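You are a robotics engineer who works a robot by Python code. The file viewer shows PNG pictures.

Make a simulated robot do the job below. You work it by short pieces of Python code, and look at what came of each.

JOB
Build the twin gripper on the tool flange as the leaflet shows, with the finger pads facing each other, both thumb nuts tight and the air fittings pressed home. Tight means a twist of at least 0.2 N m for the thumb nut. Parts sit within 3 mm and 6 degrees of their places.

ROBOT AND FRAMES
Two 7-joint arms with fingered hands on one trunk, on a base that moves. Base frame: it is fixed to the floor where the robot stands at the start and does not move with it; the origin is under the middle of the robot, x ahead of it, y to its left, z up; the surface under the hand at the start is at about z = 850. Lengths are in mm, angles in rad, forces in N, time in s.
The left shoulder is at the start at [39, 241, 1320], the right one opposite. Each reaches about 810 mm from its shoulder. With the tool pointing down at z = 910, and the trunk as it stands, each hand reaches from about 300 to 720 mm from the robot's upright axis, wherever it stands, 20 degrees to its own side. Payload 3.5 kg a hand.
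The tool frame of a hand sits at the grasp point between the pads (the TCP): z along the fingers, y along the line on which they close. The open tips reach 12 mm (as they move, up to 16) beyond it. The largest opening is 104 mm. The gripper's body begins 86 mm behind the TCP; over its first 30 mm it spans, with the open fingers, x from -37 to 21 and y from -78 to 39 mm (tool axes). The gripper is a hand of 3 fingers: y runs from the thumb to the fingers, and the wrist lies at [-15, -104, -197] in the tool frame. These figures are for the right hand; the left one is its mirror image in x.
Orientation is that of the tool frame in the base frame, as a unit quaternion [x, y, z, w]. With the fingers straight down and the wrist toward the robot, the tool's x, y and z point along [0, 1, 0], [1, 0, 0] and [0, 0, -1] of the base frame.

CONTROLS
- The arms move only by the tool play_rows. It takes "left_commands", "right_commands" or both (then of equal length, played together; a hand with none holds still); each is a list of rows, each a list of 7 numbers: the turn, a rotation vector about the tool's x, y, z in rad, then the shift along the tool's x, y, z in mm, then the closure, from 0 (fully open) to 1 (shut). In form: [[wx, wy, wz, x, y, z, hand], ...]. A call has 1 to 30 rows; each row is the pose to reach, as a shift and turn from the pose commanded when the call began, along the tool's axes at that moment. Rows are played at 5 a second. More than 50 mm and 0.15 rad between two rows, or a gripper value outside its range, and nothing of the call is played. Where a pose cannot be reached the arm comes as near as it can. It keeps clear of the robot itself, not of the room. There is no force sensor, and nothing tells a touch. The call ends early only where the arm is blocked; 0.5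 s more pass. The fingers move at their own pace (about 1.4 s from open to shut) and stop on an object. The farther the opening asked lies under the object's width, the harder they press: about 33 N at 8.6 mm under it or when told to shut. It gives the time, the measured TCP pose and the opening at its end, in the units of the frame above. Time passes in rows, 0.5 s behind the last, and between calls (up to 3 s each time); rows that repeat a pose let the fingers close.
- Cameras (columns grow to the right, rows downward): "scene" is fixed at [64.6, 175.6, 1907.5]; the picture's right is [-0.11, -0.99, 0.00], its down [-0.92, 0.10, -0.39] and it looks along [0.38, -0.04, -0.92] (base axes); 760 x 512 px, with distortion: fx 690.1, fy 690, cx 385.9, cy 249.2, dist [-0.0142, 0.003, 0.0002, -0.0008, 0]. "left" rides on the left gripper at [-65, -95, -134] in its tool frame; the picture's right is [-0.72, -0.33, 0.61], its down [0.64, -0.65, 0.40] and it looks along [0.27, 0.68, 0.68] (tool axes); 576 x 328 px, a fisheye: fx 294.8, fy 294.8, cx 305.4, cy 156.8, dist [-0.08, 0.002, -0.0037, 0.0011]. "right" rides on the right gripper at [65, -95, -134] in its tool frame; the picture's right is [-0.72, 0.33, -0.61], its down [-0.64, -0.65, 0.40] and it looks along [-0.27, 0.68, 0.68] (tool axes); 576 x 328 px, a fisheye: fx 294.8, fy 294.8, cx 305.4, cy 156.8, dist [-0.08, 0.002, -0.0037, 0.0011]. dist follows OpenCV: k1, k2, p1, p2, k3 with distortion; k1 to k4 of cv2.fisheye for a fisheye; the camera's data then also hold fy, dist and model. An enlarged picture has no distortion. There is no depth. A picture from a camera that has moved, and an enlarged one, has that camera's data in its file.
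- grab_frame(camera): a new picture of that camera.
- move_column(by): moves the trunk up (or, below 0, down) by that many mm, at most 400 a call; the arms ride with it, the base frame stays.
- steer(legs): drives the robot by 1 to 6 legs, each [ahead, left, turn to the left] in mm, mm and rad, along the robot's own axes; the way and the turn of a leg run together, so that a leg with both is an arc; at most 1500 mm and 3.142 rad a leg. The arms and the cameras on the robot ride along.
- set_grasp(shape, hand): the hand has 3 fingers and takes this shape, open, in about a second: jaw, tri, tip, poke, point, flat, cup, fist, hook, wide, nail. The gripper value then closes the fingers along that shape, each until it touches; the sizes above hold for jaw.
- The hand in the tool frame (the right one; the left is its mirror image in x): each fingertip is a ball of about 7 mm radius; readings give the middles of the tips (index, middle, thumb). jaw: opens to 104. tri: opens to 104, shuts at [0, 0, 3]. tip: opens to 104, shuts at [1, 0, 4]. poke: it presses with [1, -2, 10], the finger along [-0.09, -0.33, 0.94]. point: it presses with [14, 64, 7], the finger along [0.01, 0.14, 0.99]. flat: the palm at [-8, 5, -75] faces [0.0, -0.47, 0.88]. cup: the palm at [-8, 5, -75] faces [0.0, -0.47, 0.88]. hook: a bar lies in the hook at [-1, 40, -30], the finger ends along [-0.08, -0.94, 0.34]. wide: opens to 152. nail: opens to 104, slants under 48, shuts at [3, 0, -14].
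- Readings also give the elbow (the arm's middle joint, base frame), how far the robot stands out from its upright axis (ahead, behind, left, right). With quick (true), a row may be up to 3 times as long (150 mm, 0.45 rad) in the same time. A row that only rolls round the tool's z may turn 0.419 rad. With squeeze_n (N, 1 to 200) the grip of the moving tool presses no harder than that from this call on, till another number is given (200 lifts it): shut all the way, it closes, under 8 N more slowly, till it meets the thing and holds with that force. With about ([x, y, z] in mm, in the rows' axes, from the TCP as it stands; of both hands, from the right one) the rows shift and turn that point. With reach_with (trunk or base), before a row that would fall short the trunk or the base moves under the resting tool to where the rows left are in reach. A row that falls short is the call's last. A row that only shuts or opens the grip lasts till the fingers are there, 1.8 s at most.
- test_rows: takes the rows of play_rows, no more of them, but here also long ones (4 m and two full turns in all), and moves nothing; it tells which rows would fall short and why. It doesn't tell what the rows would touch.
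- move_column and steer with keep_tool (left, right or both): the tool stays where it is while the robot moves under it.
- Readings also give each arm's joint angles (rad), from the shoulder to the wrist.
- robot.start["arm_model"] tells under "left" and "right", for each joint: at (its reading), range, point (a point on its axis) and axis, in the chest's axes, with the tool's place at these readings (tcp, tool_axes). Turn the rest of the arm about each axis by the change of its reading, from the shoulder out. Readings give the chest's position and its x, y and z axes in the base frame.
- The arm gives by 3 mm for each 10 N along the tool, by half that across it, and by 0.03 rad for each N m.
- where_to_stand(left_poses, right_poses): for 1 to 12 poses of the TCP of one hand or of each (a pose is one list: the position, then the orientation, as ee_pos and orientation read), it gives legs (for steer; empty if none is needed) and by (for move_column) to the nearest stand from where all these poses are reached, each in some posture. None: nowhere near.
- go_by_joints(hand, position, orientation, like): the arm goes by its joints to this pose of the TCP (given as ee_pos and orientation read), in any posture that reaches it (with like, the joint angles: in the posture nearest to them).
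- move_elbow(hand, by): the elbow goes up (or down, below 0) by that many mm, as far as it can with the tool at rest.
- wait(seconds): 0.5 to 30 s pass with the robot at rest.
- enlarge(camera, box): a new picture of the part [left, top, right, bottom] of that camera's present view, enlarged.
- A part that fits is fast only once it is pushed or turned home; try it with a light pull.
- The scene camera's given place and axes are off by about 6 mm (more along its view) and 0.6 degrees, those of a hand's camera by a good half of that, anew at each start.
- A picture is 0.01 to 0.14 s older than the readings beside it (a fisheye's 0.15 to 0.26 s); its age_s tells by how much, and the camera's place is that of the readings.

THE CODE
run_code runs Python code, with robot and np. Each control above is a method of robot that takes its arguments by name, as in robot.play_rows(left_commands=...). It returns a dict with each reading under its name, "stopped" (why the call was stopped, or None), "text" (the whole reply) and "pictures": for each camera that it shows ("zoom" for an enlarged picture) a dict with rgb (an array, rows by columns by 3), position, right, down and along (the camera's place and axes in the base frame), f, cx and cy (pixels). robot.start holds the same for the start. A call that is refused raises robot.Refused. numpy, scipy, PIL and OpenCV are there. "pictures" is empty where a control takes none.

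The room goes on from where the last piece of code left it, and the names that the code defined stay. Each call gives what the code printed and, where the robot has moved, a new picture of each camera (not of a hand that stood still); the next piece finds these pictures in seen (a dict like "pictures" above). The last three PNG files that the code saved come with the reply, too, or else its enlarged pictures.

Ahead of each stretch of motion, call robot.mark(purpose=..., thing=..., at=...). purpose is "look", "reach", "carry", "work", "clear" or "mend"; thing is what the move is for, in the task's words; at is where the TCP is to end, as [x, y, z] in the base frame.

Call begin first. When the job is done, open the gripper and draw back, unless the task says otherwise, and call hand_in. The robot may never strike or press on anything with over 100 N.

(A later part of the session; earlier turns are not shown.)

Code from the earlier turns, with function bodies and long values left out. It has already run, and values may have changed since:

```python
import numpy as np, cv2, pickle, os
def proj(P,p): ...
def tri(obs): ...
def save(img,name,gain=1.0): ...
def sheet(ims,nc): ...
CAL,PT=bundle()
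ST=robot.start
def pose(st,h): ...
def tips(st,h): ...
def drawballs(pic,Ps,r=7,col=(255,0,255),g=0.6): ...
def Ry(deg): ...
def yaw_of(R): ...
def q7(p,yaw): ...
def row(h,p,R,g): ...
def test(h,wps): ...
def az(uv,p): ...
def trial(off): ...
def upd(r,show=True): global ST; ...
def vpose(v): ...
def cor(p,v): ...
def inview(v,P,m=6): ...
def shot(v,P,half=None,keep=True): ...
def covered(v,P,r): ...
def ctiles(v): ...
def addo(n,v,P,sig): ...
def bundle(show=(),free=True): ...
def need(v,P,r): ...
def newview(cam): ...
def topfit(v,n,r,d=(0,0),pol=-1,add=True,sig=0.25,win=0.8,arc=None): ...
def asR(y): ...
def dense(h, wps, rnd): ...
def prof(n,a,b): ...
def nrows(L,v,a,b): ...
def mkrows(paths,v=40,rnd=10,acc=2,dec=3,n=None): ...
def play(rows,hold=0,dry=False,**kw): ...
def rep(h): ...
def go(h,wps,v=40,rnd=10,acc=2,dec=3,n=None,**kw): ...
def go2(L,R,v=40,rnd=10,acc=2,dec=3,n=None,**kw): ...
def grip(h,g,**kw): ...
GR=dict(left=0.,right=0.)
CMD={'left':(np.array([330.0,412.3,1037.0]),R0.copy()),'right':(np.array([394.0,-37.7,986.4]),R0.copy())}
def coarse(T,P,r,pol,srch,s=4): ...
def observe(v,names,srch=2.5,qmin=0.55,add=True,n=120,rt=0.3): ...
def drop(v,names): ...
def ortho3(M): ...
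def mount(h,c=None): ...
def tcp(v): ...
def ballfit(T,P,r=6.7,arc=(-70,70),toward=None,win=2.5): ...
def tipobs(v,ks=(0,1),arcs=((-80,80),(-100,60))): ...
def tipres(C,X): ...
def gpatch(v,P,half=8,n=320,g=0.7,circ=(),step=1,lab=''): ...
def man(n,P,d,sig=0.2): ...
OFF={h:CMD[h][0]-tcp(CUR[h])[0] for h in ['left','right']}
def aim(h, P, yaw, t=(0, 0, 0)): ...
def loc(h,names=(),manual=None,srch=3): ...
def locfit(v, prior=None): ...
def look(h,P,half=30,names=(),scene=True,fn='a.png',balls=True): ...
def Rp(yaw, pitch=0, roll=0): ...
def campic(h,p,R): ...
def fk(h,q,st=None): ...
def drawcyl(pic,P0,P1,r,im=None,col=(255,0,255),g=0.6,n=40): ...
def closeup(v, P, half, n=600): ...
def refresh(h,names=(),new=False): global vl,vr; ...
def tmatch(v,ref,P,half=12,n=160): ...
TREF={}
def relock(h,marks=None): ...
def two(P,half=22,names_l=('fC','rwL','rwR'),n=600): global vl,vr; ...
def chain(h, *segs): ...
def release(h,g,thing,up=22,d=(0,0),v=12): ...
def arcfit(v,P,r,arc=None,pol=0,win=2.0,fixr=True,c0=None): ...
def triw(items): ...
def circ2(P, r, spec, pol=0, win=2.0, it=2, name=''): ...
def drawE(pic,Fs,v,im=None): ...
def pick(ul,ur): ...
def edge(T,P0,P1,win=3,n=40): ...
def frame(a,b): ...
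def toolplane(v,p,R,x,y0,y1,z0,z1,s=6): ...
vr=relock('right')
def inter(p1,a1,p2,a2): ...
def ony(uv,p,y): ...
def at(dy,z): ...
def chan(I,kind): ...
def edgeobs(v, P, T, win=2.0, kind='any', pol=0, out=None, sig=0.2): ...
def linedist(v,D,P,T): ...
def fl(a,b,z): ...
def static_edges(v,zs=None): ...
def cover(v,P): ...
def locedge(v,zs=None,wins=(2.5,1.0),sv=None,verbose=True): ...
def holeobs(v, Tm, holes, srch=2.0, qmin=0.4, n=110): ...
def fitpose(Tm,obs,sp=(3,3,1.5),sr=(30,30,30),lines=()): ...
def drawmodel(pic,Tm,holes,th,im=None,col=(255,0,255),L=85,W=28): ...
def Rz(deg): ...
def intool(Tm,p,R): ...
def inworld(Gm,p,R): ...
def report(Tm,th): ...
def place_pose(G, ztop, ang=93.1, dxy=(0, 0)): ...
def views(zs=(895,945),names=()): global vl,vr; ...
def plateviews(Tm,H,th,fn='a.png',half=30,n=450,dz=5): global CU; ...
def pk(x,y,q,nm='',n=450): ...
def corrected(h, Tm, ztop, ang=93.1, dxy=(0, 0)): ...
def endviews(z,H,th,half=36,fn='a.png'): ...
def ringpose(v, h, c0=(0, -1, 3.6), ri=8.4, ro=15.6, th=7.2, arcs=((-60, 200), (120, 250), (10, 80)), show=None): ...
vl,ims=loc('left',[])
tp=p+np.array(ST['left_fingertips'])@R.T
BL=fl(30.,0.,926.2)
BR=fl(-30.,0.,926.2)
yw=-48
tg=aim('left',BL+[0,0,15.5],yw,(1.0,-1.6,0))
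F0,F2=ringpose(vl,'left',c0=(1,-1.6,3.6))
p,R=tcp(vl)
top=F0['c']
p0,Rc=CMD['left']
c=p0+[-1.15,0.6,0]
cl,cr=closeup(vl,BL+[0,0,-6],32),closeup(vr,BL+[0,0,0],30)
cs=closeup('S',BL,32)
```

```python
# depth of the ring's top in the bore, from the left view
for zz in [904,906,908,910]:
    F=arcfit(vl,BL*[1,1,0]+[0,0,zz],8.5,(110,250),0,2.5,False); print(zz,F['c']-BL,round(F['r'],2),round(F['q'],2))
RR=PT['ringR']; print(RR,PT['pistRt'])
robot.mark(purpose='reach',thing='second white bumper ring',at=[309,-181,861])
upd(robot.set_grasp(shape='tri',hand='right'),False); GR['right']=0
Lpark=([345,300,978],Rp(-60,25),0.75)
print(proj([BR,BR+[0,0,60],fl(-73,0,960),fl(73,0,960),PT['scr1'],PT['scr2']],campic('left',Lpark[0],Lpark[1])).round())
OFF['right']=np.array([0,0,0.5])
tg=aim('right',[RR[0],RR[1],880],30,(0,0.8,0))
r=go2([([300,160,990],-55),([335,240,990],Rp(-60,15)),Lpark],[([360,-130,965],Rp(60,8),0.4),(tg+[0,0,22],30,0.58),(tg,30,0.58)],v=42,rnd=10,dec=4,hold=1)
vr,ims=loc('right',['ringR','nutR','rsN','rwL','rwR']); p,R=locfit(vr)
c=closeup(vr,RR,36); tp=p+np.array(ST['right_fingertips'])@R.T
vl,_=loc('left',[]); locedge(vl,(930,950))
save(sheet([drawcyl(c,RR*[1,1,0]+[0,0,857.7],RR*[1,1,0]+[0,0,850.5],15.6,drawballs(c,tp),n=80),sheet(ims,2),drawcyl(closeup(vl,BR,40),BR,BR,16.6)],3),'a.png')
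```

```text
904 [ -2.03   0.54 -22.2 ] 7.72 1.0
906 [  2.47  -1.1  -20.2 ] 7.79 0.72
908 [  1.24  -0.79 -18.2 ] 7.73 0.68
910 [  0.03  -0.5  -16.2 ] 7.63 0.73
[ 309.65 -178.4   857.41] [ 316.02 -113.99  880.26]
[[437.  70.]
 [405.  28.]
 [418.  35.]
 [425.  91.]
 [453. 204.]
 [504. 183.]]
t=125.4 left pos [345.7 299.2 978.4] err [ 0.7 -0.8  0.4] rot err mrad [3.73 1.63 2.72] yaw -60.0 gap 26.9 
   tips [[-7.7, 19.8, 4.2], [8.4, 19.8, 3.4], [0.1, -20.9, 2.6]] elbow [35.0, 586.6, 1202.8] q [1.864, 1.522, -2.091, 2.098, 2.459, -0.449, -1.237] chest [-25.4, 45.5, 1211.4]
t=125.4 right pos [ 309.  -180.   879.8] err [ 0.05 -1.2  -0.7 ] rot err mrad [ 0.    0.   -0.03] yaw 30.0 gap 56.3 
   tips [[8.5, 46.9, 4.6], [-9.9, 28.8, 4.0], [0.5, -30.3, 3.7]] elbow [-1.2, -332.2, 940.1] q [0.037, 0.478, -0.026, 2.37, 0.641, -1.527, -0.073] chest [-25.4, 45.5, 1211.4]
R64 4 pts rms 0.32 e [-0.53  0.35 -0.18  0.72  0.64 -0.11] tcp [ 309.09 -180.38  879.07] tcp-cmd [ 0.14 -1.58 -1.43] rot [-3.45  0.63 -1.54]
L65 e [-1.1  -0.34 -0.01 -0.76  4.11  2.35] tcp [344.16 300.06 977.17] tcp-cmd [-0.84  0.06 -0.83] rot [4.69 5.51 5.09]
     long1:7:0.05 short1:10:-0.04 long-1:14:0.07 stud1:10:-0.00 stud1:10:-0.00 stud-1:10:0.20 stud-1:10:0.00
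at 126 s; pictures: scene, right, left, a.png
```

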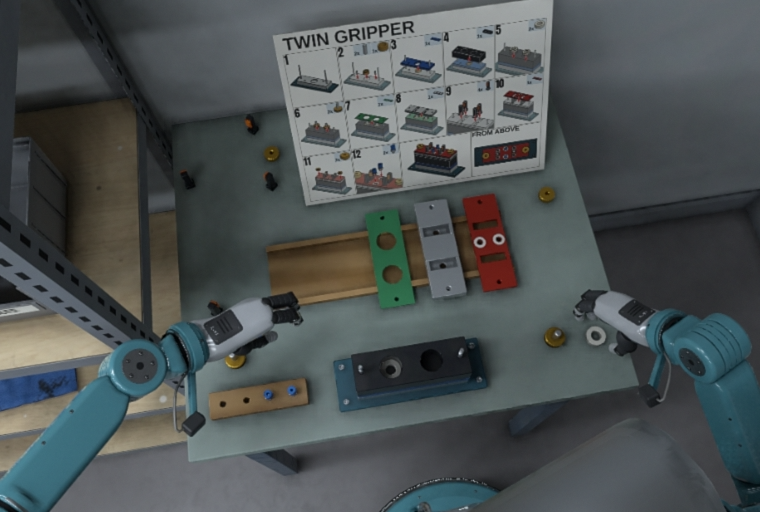

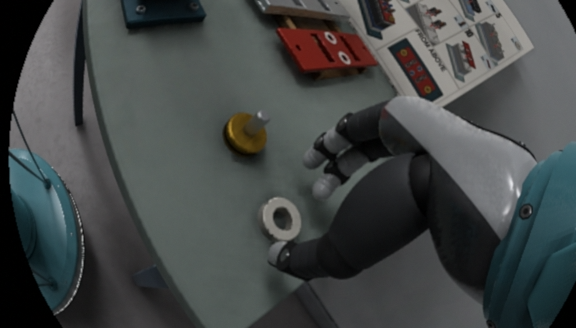

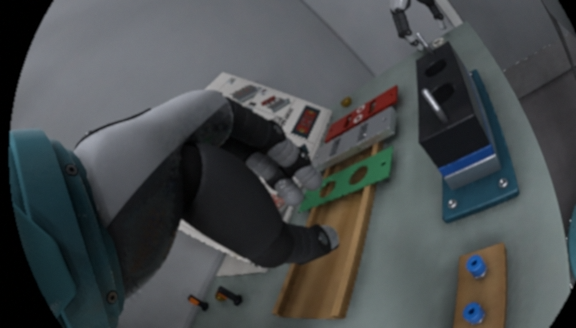

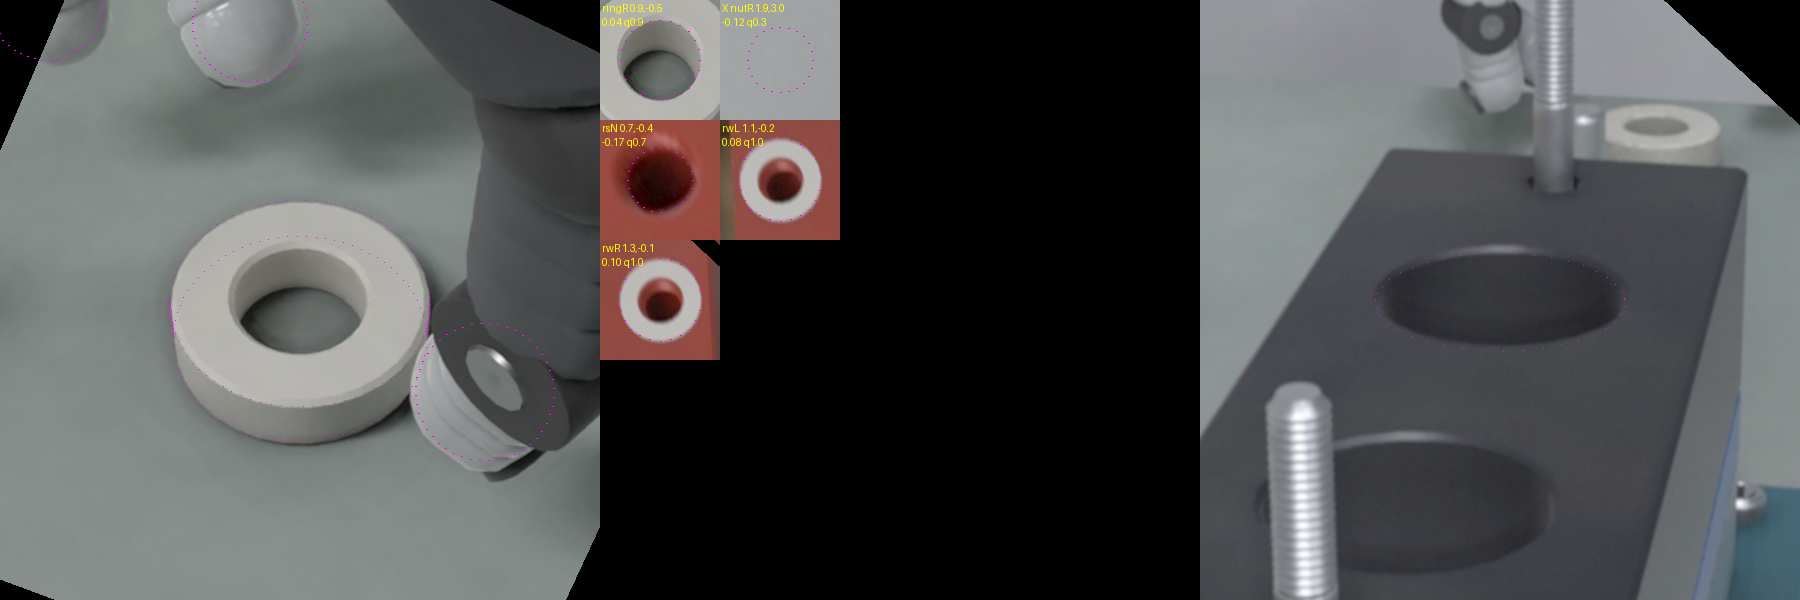

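```python
TREF['left']=(vl,[PT['scr1'],PT['scr2'],fl(114,-39,853),PT['fit2']]); [need(vl,P,20) for P in TREF['left'][1]]
OFF['right']=CMD['right'][0]-p; tg=aim('right',[RR[0],RR[1],861.0],30,(0,0.5,0)); print(tg)
r=go('right',[([tg[0],tg[1],870],30,0.63),(tg,30,0.63)],v=6,rnd=2,hold=1)
vr,ims=loc('right',['ringR','rsN','rwL','rwR']); p,R=locfit(vr)
c=closeup(vr,RR,45); tp=p+np.array(ST['right_fingertips'])@R.T
save(drawballs(c,tp),'a.png')
```

```text
[ 309.08 -177.08  862.43]
t=127.3 right pos [ 310.2 -176.   862.7] err [1.12 1.08 0.27] rot err mrad [ 0.    0.   -0.03] yaw 30.0 gap 40.0 
   tips [[8.6, 26.8, 3.7], [-8.8, 25.4, 4.6], [-0.5, -27.1, 2.9]] elbow [-11.7, -329.7, 936.7] q [0.005, 0.466, -0.049, 2.337, 0.607, -1.468, -0.096] chest [-25.4, 45.5, 1211.4]
R66 2 pts rms 0.24 e [-0.72 -0.06 -1.02  0.1   1.   -0.69] tcp [ 309.56 -177.5   861.49] tcp-cmd [ 0.48 -0.42 -0.94] rot [-1.63  1.78 -0.21]
at 127 s; pictures: scene, right, a.png
```

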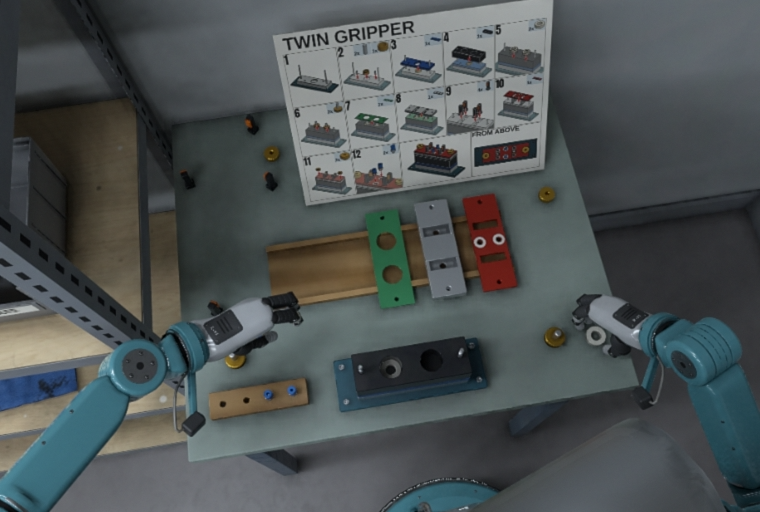

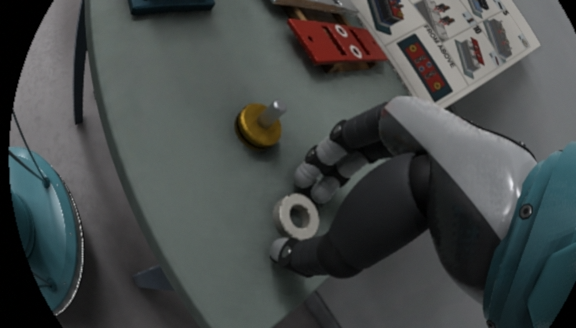

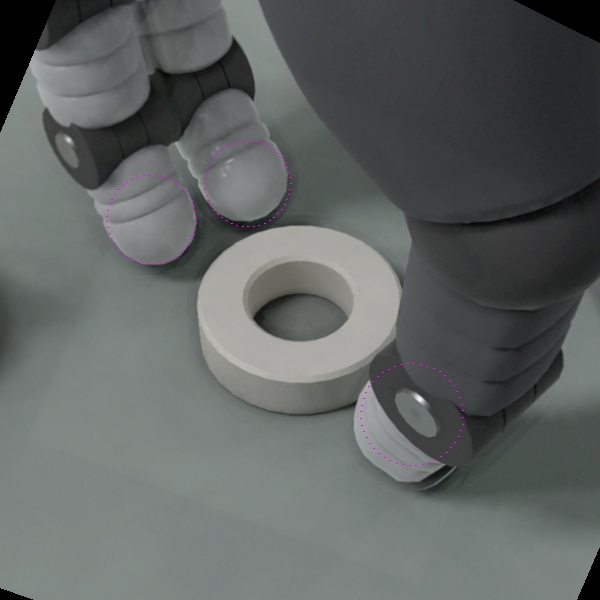

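```python
p0,Rc=CMD['right']; p1=p0+[0,-0.5,-0.5]
r=play({'right':[(p1,Rc,0.63),(p1,Rc,1.0)]},squeeze_n=3,hold=1)
vr,_=loc('right',[]); F0,F2=ringpose(vr,'right',c0=(0,0,3.6)); print(ST['right_fingertips'])
p,R=tcp(vr); c=closeup(vr,p,32); save(drawE(c,[{vr:F0},{vr:F2}],vr),'a.png')
OFF['right']=np.array([0,0.5,1.0]); tg=aim('right',BR+[0,0,16.5],30,(-0.3,-0.5,0))
wps=[(p1+[0,0,35],),([322,-40,975],),([315,60,984],),(tg+[2,0,28],),(tg,)]
go('right',wps,v=42,rnd=9,acc=3,dec=4,hold=1,dry=True)
```

```text
t=128.8 right pos [ 310.2 -176.   862.9] err [1.12 1.58 0.97] rot err mrad [ 0.    0.   -0.03] yaw 30.0 gap 26.2 
   tips [[9.9, 20.3, 4.1], [-9.2, 19.7, 4.1], [0.3, -20.1, 2.5]] elbow [-9.4, -329.7, 937.8] q [0.005, 0.466, -0.047, 2.337, 0.607, -1.47, -0.096] chest [-25.5, 45.6, 1211.4]
inner [-0.65  0.59  3.6 ] r 7.90 q 0.93 bottom [-0.76  0.49 10.8 ] q 1.00
[[9.9, 20.3, 4.1], [-9.2, 19.7, 4.1], [0.3, -20.1, 2.5]]
14 rows: every row is in reach
at 129 s; pictures: scene, right, a.png
```

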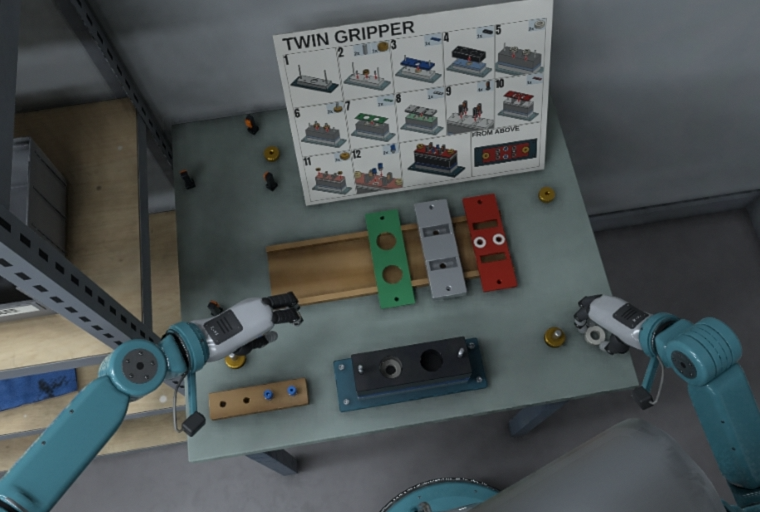

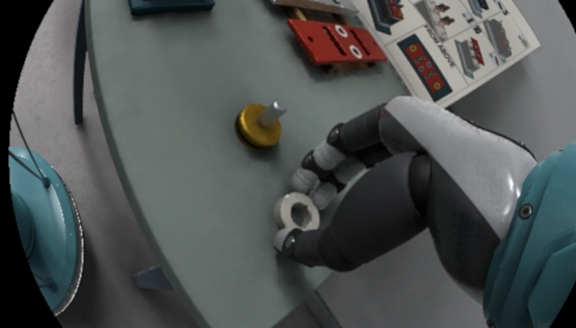

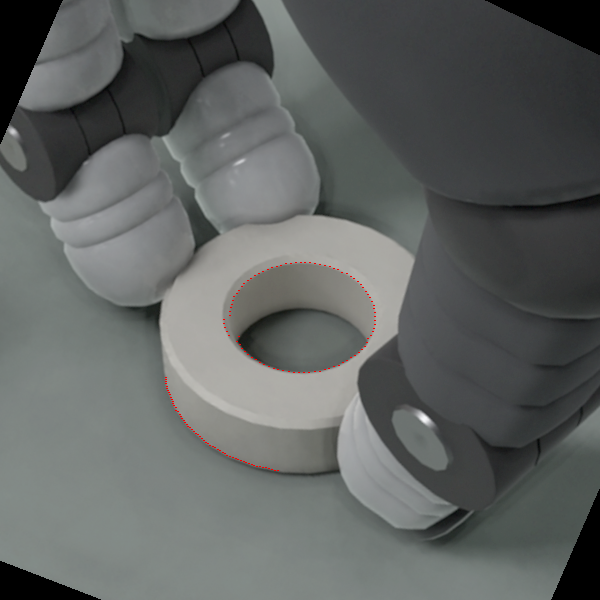

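```python
robot.mark(purpose='carry',thing='second white bumper ring',at=[284,92,938])
r=go('right',wps,v=42,rnd=9,acc=3,dec=4,hold=1)
def viewsR(zs=(930,950),names=()):
    global vl,vr
    vr,_=loc('right',names); locedge(vr,zs); vl=relock('left')
viewsR()
F0,F2=ringpose(vr,'right',c0=(-0.6,0,4.2)); p,R=tcp(vr)
cl,cr=closeup(vl,BR+[0,0,6],30),closeup(vr,BR+[0,0,6],30); newview('scene'); cs=closeup('S',BR+[0,0,6],30)
top=F0['c']
save(sheet([drawcyl(c,BR,BR,16.6,drawcyl(c,top,top-[0,0,7.2],15.6,n=80),(0,255,0),n=80) for c in (cl,cr,cs)],3),'a.png'); print(top-BR,cl['right'],cr['right'])
```

```text
t=131.8 right pos [285.   92.7 944.3] err [ 0.69 -0.15  0.6 ] rot err mrad [ 0.    0.   -0.03] yaw 30.0 gap 25.7 
   tips [[9.9, 20.3, 4.1], [-9.2, 19.7, 4.1], [0.3, -20.1, 2.5]] elbow [234.9, -227.0, 1024.7] q [1.025, 0.195, -1.285, 2.215, 0.445, -1.777, 1.063] chest [-25.4, 45.5, 1211.3]
R68 e [-0.51  0.17 -1.2  -1.07 -1.    1.07] tcp [283.37  92.42 942.79] tcp-cmd [-0.94 -0.44 -0.91] rot [-3.09 -0.48 -1.34]
     long1:1:0.15 short1:6:-0.14 long-1:11:-0.09 short-1:4:0.08 stud1:10:0.26 stud1:10:0.01 stud-1:3:-0.13 stud-1:10:-0.03
L69 match [0.99, 0.96, 0.97, 0.99] shift [ 0.01 -0.01  0.07 -0.02 -0.01  0.  ] rms 0.18
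inner [-0.87  0.86  4.2 ] r 8.01 q 0.59 bottom [-0.86  0.2  11.4 ] q 0.85
[ 0.52  0.23 12.39] [-0.97 -0.23  0.  ] [-0.1  -0.99  0.  ]
at 132 s; pictures: scene, right, a.png
```

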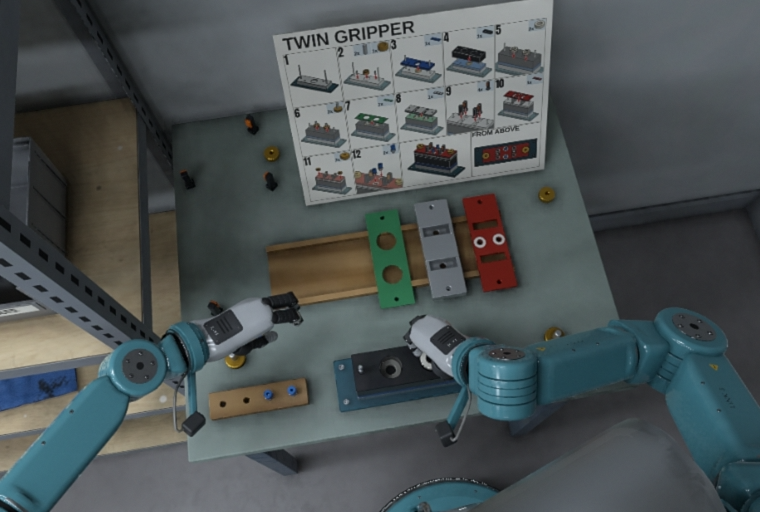

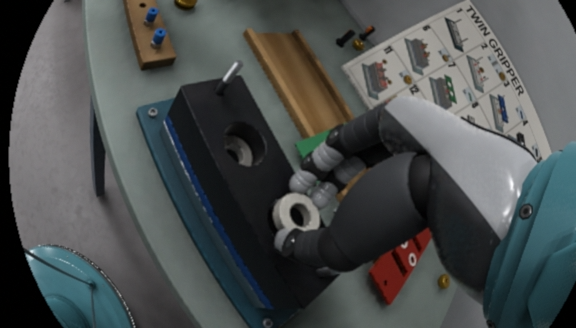

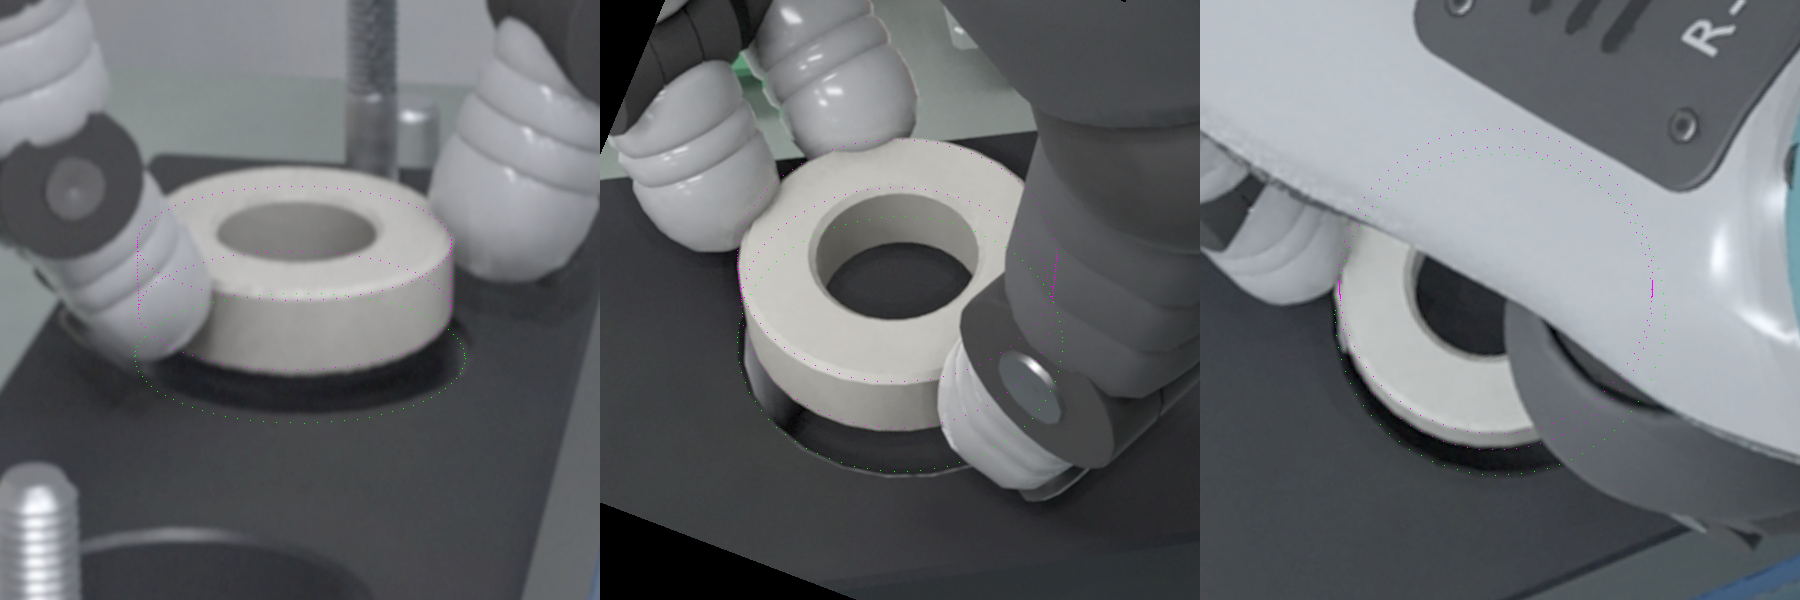

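```python
p0,Rc=CMD['right']; c=p0+[-0.25,-0.35,0]
r=play({'right':[(c+[0,0,-1.5],Rc,1.0),(c+[0,0,-3.8],Rc,1.0),(c+[0,0,-4.9],Rc,1.0)]})
release('right',0.6,'second white bumper ring',34,v=14)
viewsR()
cr=closeup(vr,BR+[0,0,-6],32); newview('scene'); cs=closeup('S',(BR+BL)/2,55)
save(sheet([drawcyl(c,BR-[0,0,16],BR-[0,0,16],8.5,drawcyl(c,BR,BR,16.6,None,(0,255,0),n=80,g=0.5)) for c in (cr,cs)],2),'a.png')
```

```text
t=132.6 right pos [283.5  91.9 940.7] err [-0.56 -0.6   1.9 ] rot err mrad [ 0.    0.   -0.03] yaw 30.0 gap 25.7 
   tips [[9.9, 20.3, 4.1], [-9.2, 19.7, 4.1], [0.3, -20.1, 2.5]] elbow [231.8, -228.5, 1026.7] q [1.016, 0.199, -1.292, 2.211, 0.436, -1.768, 1.061] chest [-25.5, 45.5, 1211.3]
t=135.1 right pos [285.   92.4 972.3] err [ 0.94 -0.1  -0.5 ] rot err mrad [ 1.73 -1.   -0.03] yaw 30.0 gap 42.5 
   tips [[9.0, 28.2, 4.0], [-8.3, 27.5, 4.4], [0.1, -29.2, 3.4]] elbow [260.5, -226.9, 1066.8] q [1.187, 0.199, -1.318, 2.234, 0.592, -1.78, 1.176] chest [-25.3, 45.6, 1211.1]
R70 e [ 0.49  0.69 -2.12 -0.56  0.46 -1.63] tcp [283.55  91.94 970.18] tcp-cmd [-0.51 -0.56 -2.62] rot [-2.6   0.2  -3.48]
     long1:3:0.28 short1:5:-0.16 long-1:12:-0.08 short-1:7:-0.04 stud1:10:0.08 stud1:10:-0.00 stud-1:5:-0.32 stud-1:10:0.25
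L71 match [0.98, 0.96, 0.97, 0.99] shift [-0.07 -0.02  0.1  -0.08 -0.02 -0.03] rms 0.19
at 135 s; pictures: scene, right, a.png
```

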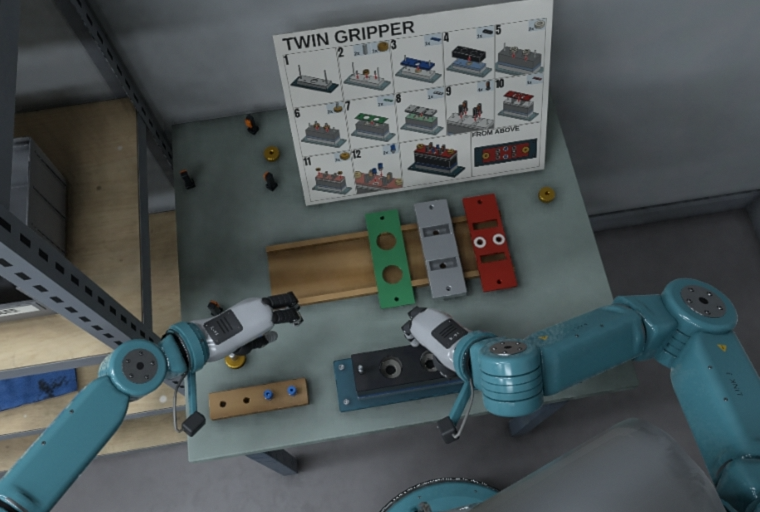

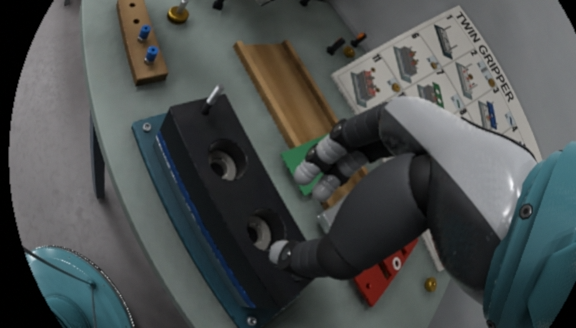

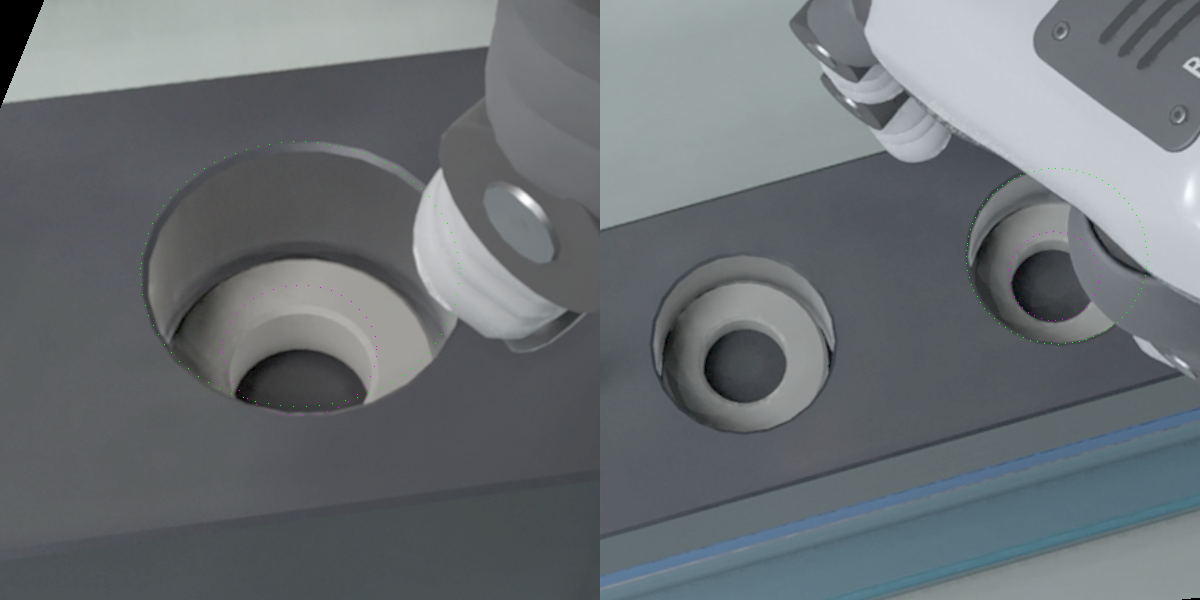

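```python
PR=PT['pistRt']; robot.mark(purpose='reach',thing='first piston',at=[316,-114,880])
OFF['right']=np.array([-0.3,0.8,1.0]); tg=aim('right',[PR[0],PR[1],897],30,(0,1.5,0))
r=go('right',[([305,70,988],30,0.65),([322,-20,975],30,0.75),(tg+[0,8,22],30,0.8),(tg,30,0.8)],v=42,rnd=9,dec=4,hold=1)
vr,ims=loc('right',['rsN','rwL','rwR']); locedge(vr,(930,950)); p,R=tcp(vr)
newview('scene')
def pistonfit(v,P):
    # P: guess of the rod top; returns the axis from the disc's lower rim and the rod's sides
    F=arcfit(v,P-[0,0,29.8],15.7,(-70,70),0,2.0); return F
F=pistonfit(vr,PR); print(F['c'],F['q'])
c=closeup(vr,PR-[0,0,12],32); cs=closeup('S',PR-[0,0,12],32); tp=p+np.array(ST['right_fingertips'])@R.T
A=F['c']*[1,1,0]
save(sheet([drawcyl(x,A+[0,0,860],A+[0,0,880],4.5,drawcyl(x,A+[0,0,850.6],A+[0,0,859.3],15.7,drawballs(x,tp),n=80)) for x in (c,cs)],2),'a.png')
```

```text
t=137.5 right pos [ 316.8 -114.3  898.1] err [ 2.38 -0.36  0.1 ] rot err mrad [ 0.    0.   -0.03] yaw 30.0 gap 22.1 
   tips [[9.4, 17.7, 4.1], [-9.4, 17.4, 3.6], [-0.5, -17.6, 3.0]] elbow [123.7, -437.9, 1085.8] q [0.899, 1.023, -1.173, 2.398, 0.625, -1.183, 0.826] chest [-25.5, 46.2, 1209.7]
R72 e [ 0.75  0.04 -0.53 -0.11 -0.24  0.79] tcp [ 317.37 -115.29  897.49] tcp-cmd [ 2.95 -1.35 -0.51] rot [-1.7   0.82  0.74]
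     long1:6:-0.02 long-1:7:-0.02 short-1:10:-0.03
[ 315.74 -115.22  850.46] 0.7333333333333333
at 138 s; pictures: scene, right, a.png
```

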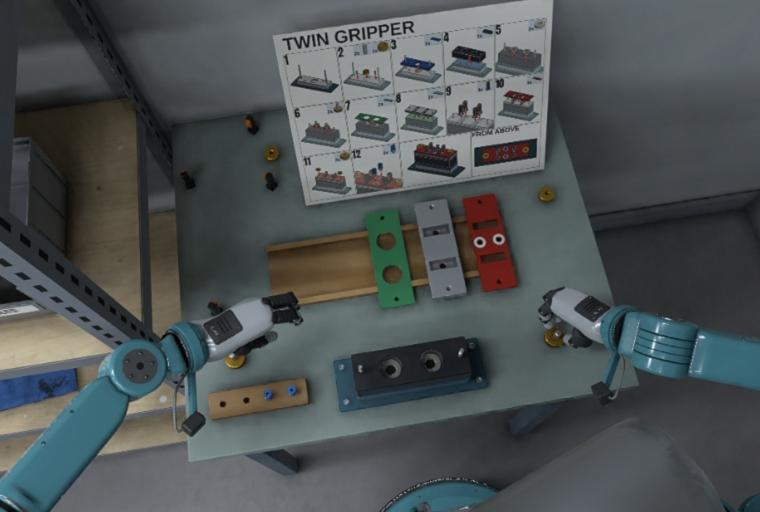

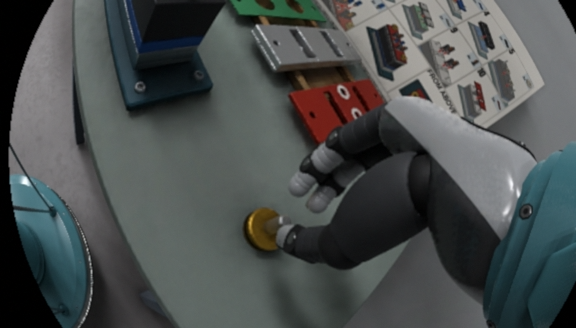

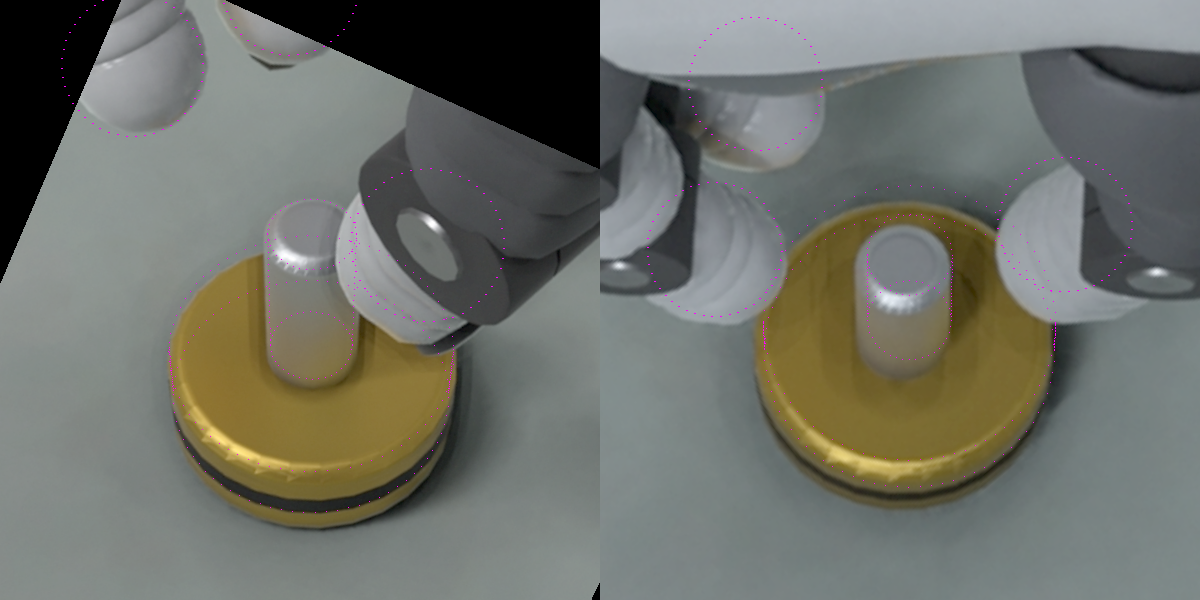

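```python
A0=np.array([313.9,-114.8,850.6])
A,Fa=circ2(A0,15.7,{vr:(-70,70),'S':(-70,70)},win=1.0,it=1,name='rim')
print(Fa[vr]['c'],Fa['S']['c'])
X,res=tri([((313,232),c),((302,260),cs)]); print(X,res)
A=(Fa[vr]['c']+Fa['S']['c'])/2*[1,1,0]
save(sheet([drawcyl(x,A+[0,0,862],A+[0,0,881],5,drawcyl(x,A+[0,0,850.6],A+[0,0,861.3],15.7,None,n=80)) for x in (c,cs)],2),'a.png')
```

```text
rim [ 314.45 -115.64  850.25] res [0.43 0.43] q [0.6, 0.5]
[ 313.94 -115.25  850.6 ] [ 314.59 -115.94  850.6 ]
[ 316.4  -114.96  879.1 ] [0.46 0.46]
at 138 s; pictures: a.png
```

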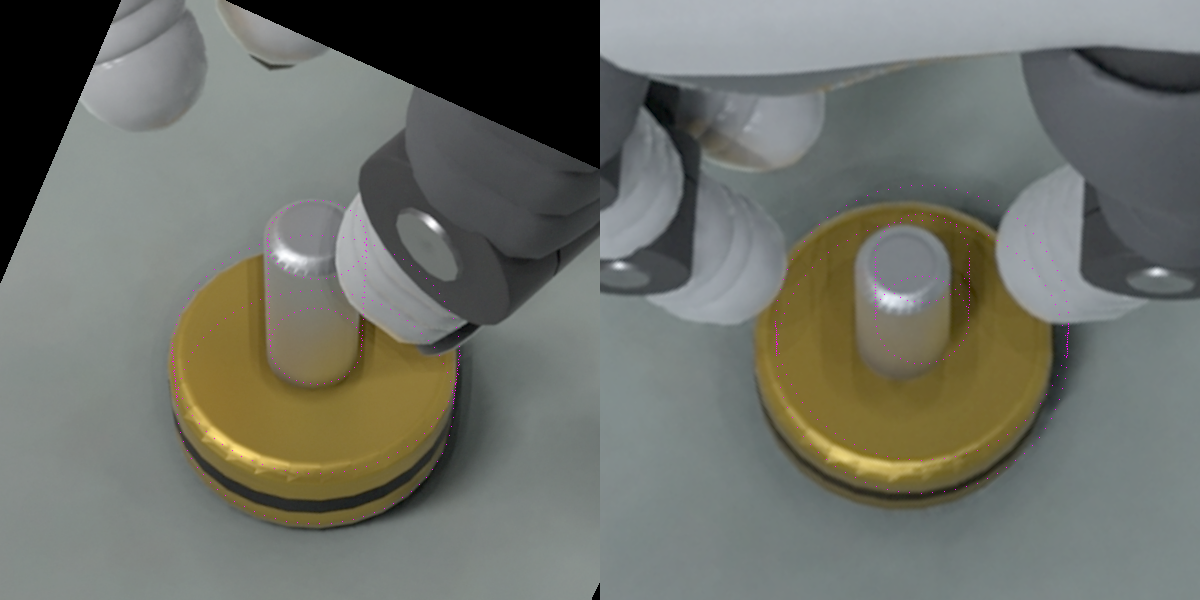

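```python
p0,Rc=CMD['right']; c=p0+[-3.5,-0.2,0]
r=go('right',[(c+[0,0,-6],None,0.8),(c+[0,0,-18.3],None,0.83)],v=6,rnd=2)
r=grip('right',0.985,squeeze_n=5,hold=2)
vr,ims=loc('right',[]); locedge(vr,(930,950)); p,R=tcp(vr); newview('scene')
c=closeup(vr,PR-[0,0,12],32); cs=closeup('S',PR-[0,0,12],32); tp=p+np.array(ST['right_fingertips'])@R.T
save(sheet([drawballs(x,tp) for x in (c,cs)],2),'a.png')
```

```text
t=139.0 right pos [ 311.1 -113.2  878.8] err [ 0.18  0.94 -0.9 ] rot err mrad [ 0.    0.   -0.03] yaw 30.0 gap 19.6 
   tips [[9.3, 15.7, 3.3], [-8.8, 15.9, 3.8], [-0.1, -15.9, 2.9]] elbow [122.8, -438.1, 1078.2] q [0.85, 1.019, -1.194, 2.381, 0.559, -1.148, 0.833] chest [-25.5, 46.2, 1209.7]
t=140.6 right pos [ 311.  -113.5  878.6] err [ 0.08  0.64 -1.1 ] rot err mrad [ 0.    0.   -0.03] yaw 30.0 gap 1.7 
   tips [[9.2, 6.9, 4.0], [-9.3, 6.2, 4.0], [1.1, -10.1, 3.1]] elbow [119.5, -439.3, 1078.1] q [0.85, 1.021, -1.196, 2.381, 0.559, -1.148, 0.833] chest [-25.4, 46.2, 1209.7]
R73 e [ 0.08  0.49 -2.46 -1.37  2.47  0.07] tcp [ 311.81 -113.78  878.06] tcp-cmd [ 0.9   0.36 -1.64] rot [-3.43  3.52 -0.16]
     long1:7:0.33 long-1:7:-0.13 short-1:10:-0.01
at 141 s; pictures: scene, right, a.png
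```

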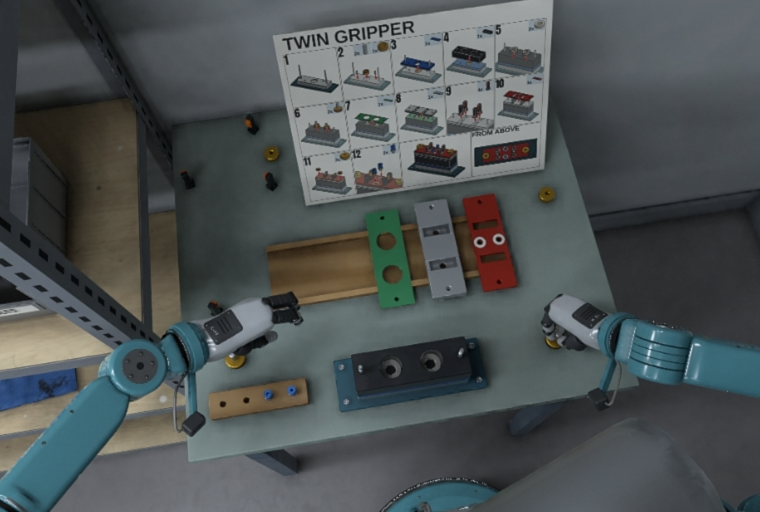

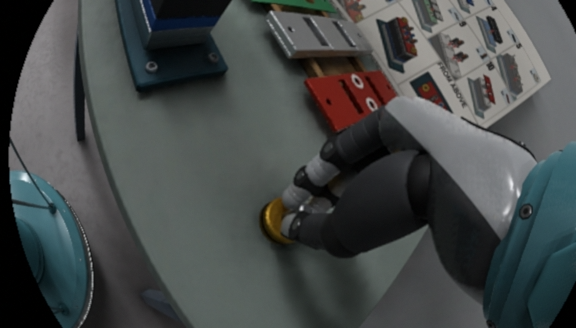

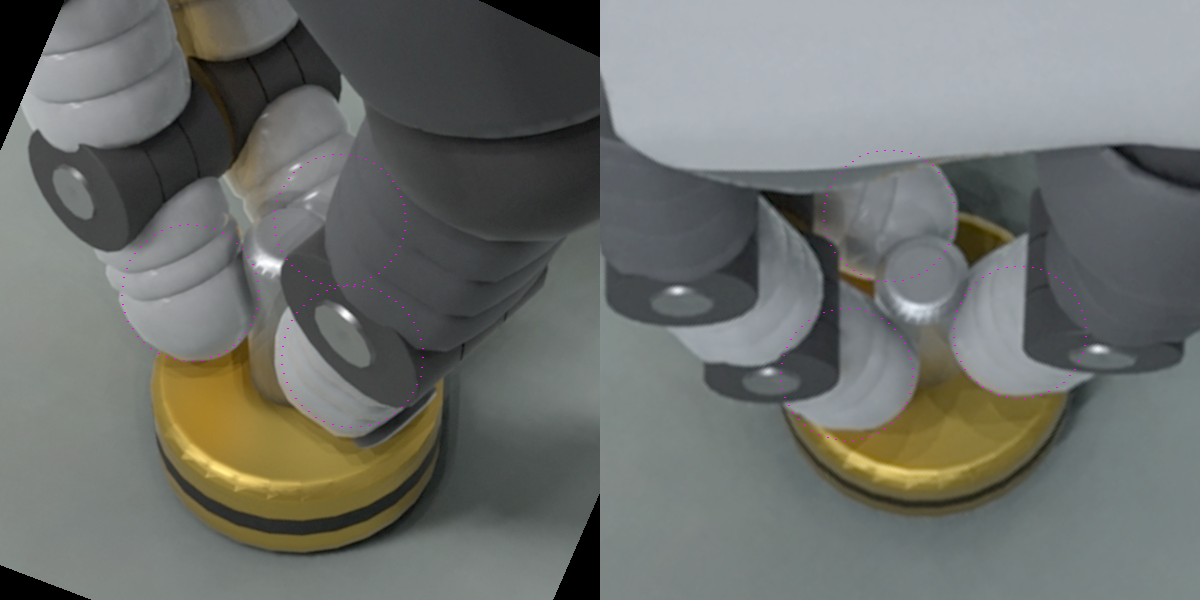

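```python
robot.mark(purpose='carry',thing='first piston',at=[284,92,937])
p1=CMD['right'][0]; OFF['right']=np.array([0.3,0.3,1.0]); tg=aim('right',BR+[0,0,33.5],30,(0,0.5,0))
r=go('right',[(p1+[0,0,40],),([320,-40,990],),([315,60,1002],),(tg+[2,0,28],),(tg,)],v=36,rnd=9,acc=3,dec=4,hold=1)
viewsR(); p,R=tcp(vr); newview('scene')
cl,cr=closeup(vl,BR+[0,0,12],32),closeup(vr,BR+[0,0,12],32); cs=closeup('S',BR+[0,0,12],32)
def drawpist(c,b,ax=(0,0,1),im=None):
    ax=np.array(ax,float); return drawcyl(c,b+12*ax,b+30*ax,5,drawcyl(c,b+0.6*ax,b+11.3*ax,15.7,im,n=80))
b=p+R@[0,0.5,28]
save(sheet([drawcyl(c,BR,BR,16.6,drawpist(c,b),(0,255,0),n=80) for c in (cl,cr,cs)],3),'a.png'); print(b-BR,cl['right'],cr['right'])
```

```text
t=143.7 right pos [284.2  91.2 961.7] err [ 0.31 -0.69  1.  ] rot err mrad [ 0.    0.   -0.03] yaw 30.0 gap 1.6 
   tips [[9.2, 6.9, 4.0], [-9.3, 6.2, 4.0], [1.0, -8.6, 3.6]] elbow [265.3, -233.4, 1079.8] q [1.232, 0.227, -1.396, 2.227, 0.6, -1.712, 1.234] chest [-27.0, 45.2, 1211.2]
R74 e [-1.37  0.56 -1.17 -0.42  0.06  0.74] tcp [284.61  91.82 959.11] tcp-cmd [ 0.72 -0.07 -1.59] rot [-2.02  0.37  0.22]
     long1:1:0.25 short1:5:-0.08 long-1:11:-0.07 short-1:5:0.06 stud1:10:0.15 stud1:10:0.03 stud-1:10:-0.05 stud-1:10:-0.00
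L75 match [0.99, 0.96, 0.97, 0.99] shift [ 0.04  0.   -0.05  0.09  0.01 -0.01] rms 0.20
[1.01 0.17 4.91] [-0.97 -0.23  0.  ] [-0.09 -1.    0.  ]
at 144 s; pictures: scene, right, a.png
```

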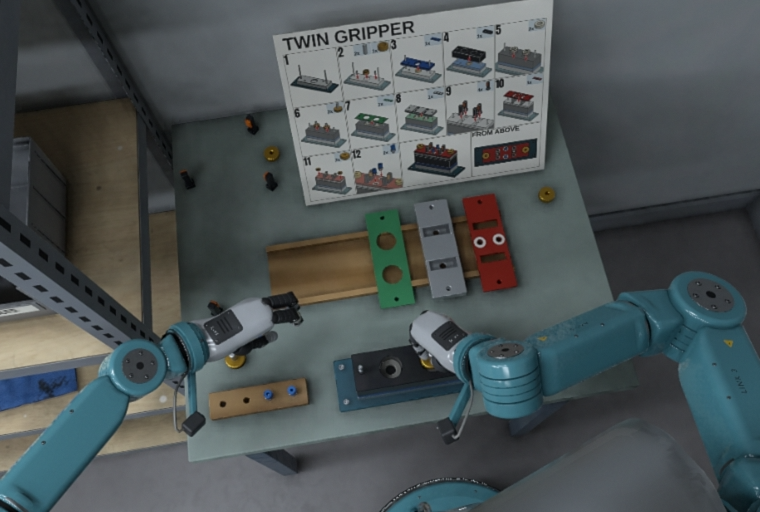

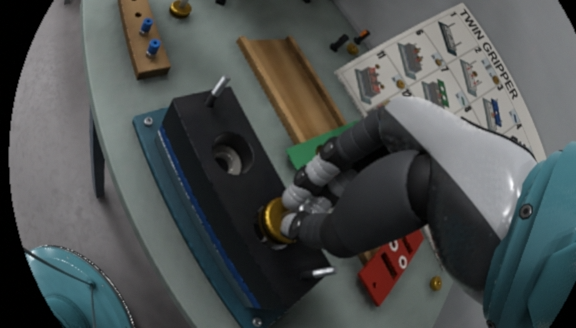

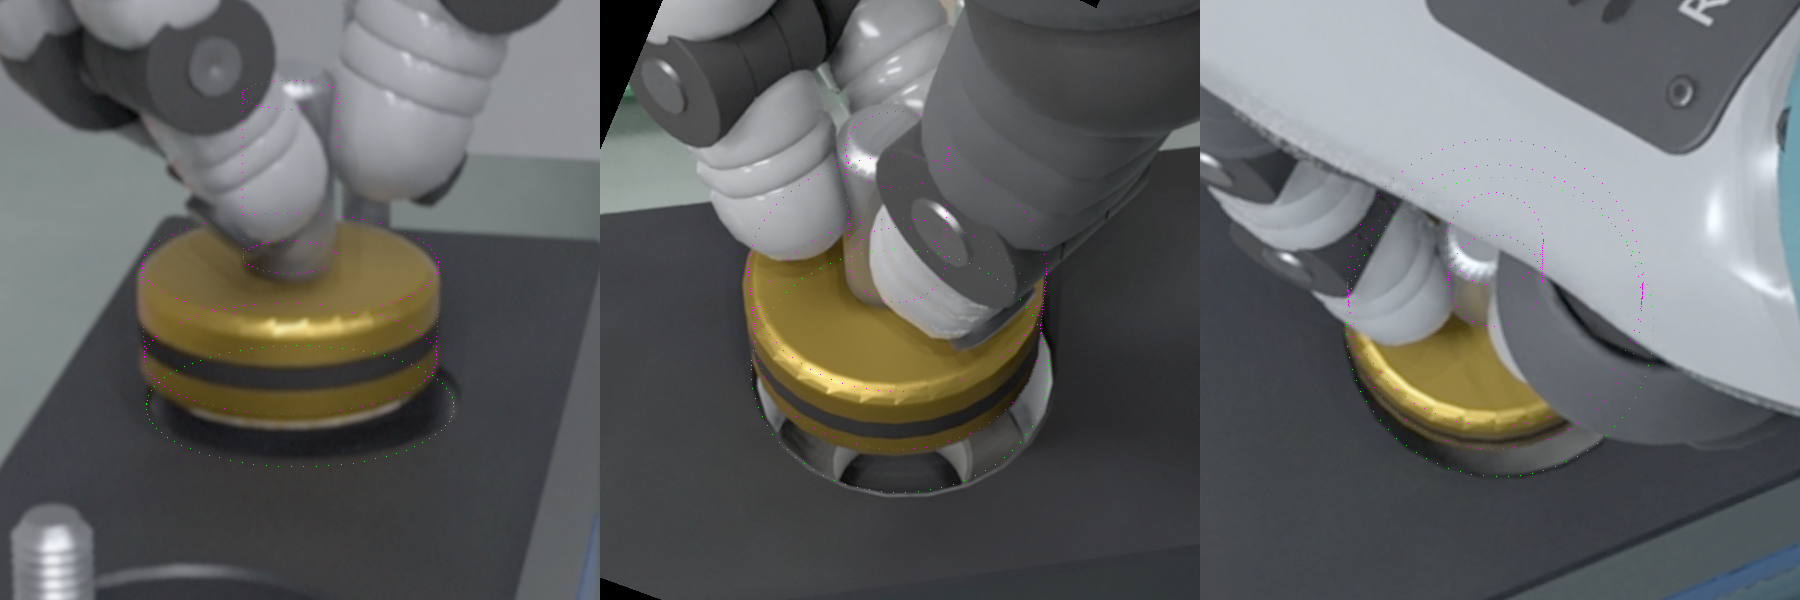

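```python
p0,Rc=CMD['right']; c=p0+[-1.35,-0.6,0]
r=go('right',[(c+[0,0,-2],),(c+[0,0,-21.5],)],v=4,rnd=1,hold=1)
viewsR(); p,R=tcp(vr); b=p+R@[0,0.5,28]; print(b-BR)
cl,cr=closeup(vl,BR+[0,0,6],32),closeup(vr,BR+[0,0,6],32)
save(sheet([drawcyl(c,BR,BR,16.6,drawpist(c,b),(0,255,0),n=80) for c in (cl,cr)],3),'a.png')
```

```text
t=145.7 right pos [286.3  90.5 946.8] err [ 3.76 -0.79  7.6 ] rot err mrad [ 6.66 -8.46 -4.49] yaw 30.0 gap 1.7 
   tips [[8.2, 5.9, 4.6], [-9.3, 8.0, 4.9], [-0.6, -8.8, 2.3]] elbow [261.6, -238.4, 1074.3] q [1.222, 0.244, -1.435, 2.225, 0.559, -1.677, 1.248] chest [-25.9, 44.4, 1210.2]
R76 e [-1.05  0.19 -1.71  0.14  0.66  1.61] tcp [285.48  90.   945.04] tcp-cmd [ 2.94 -1.29  5.84] rot [ 4.18 -8.55 -3.96]
     long1:2:-0.01 short1:5:-0.08 long-1:11:-0.03 short-1:4:0.23 stud1:10:0.20 stud1:10:-0.03 stud-1:10:-0.03 stud-1:10:0.01
L77 match [0.99, 0.97, 0.97, 0.99] shift [-0.14 -0.44 -0.16  0.19  0.16 -0.33] rms 0.29
[ 2.13 -1.47 -9.15]
at 146 s; pictures: scene, right, a.png
```

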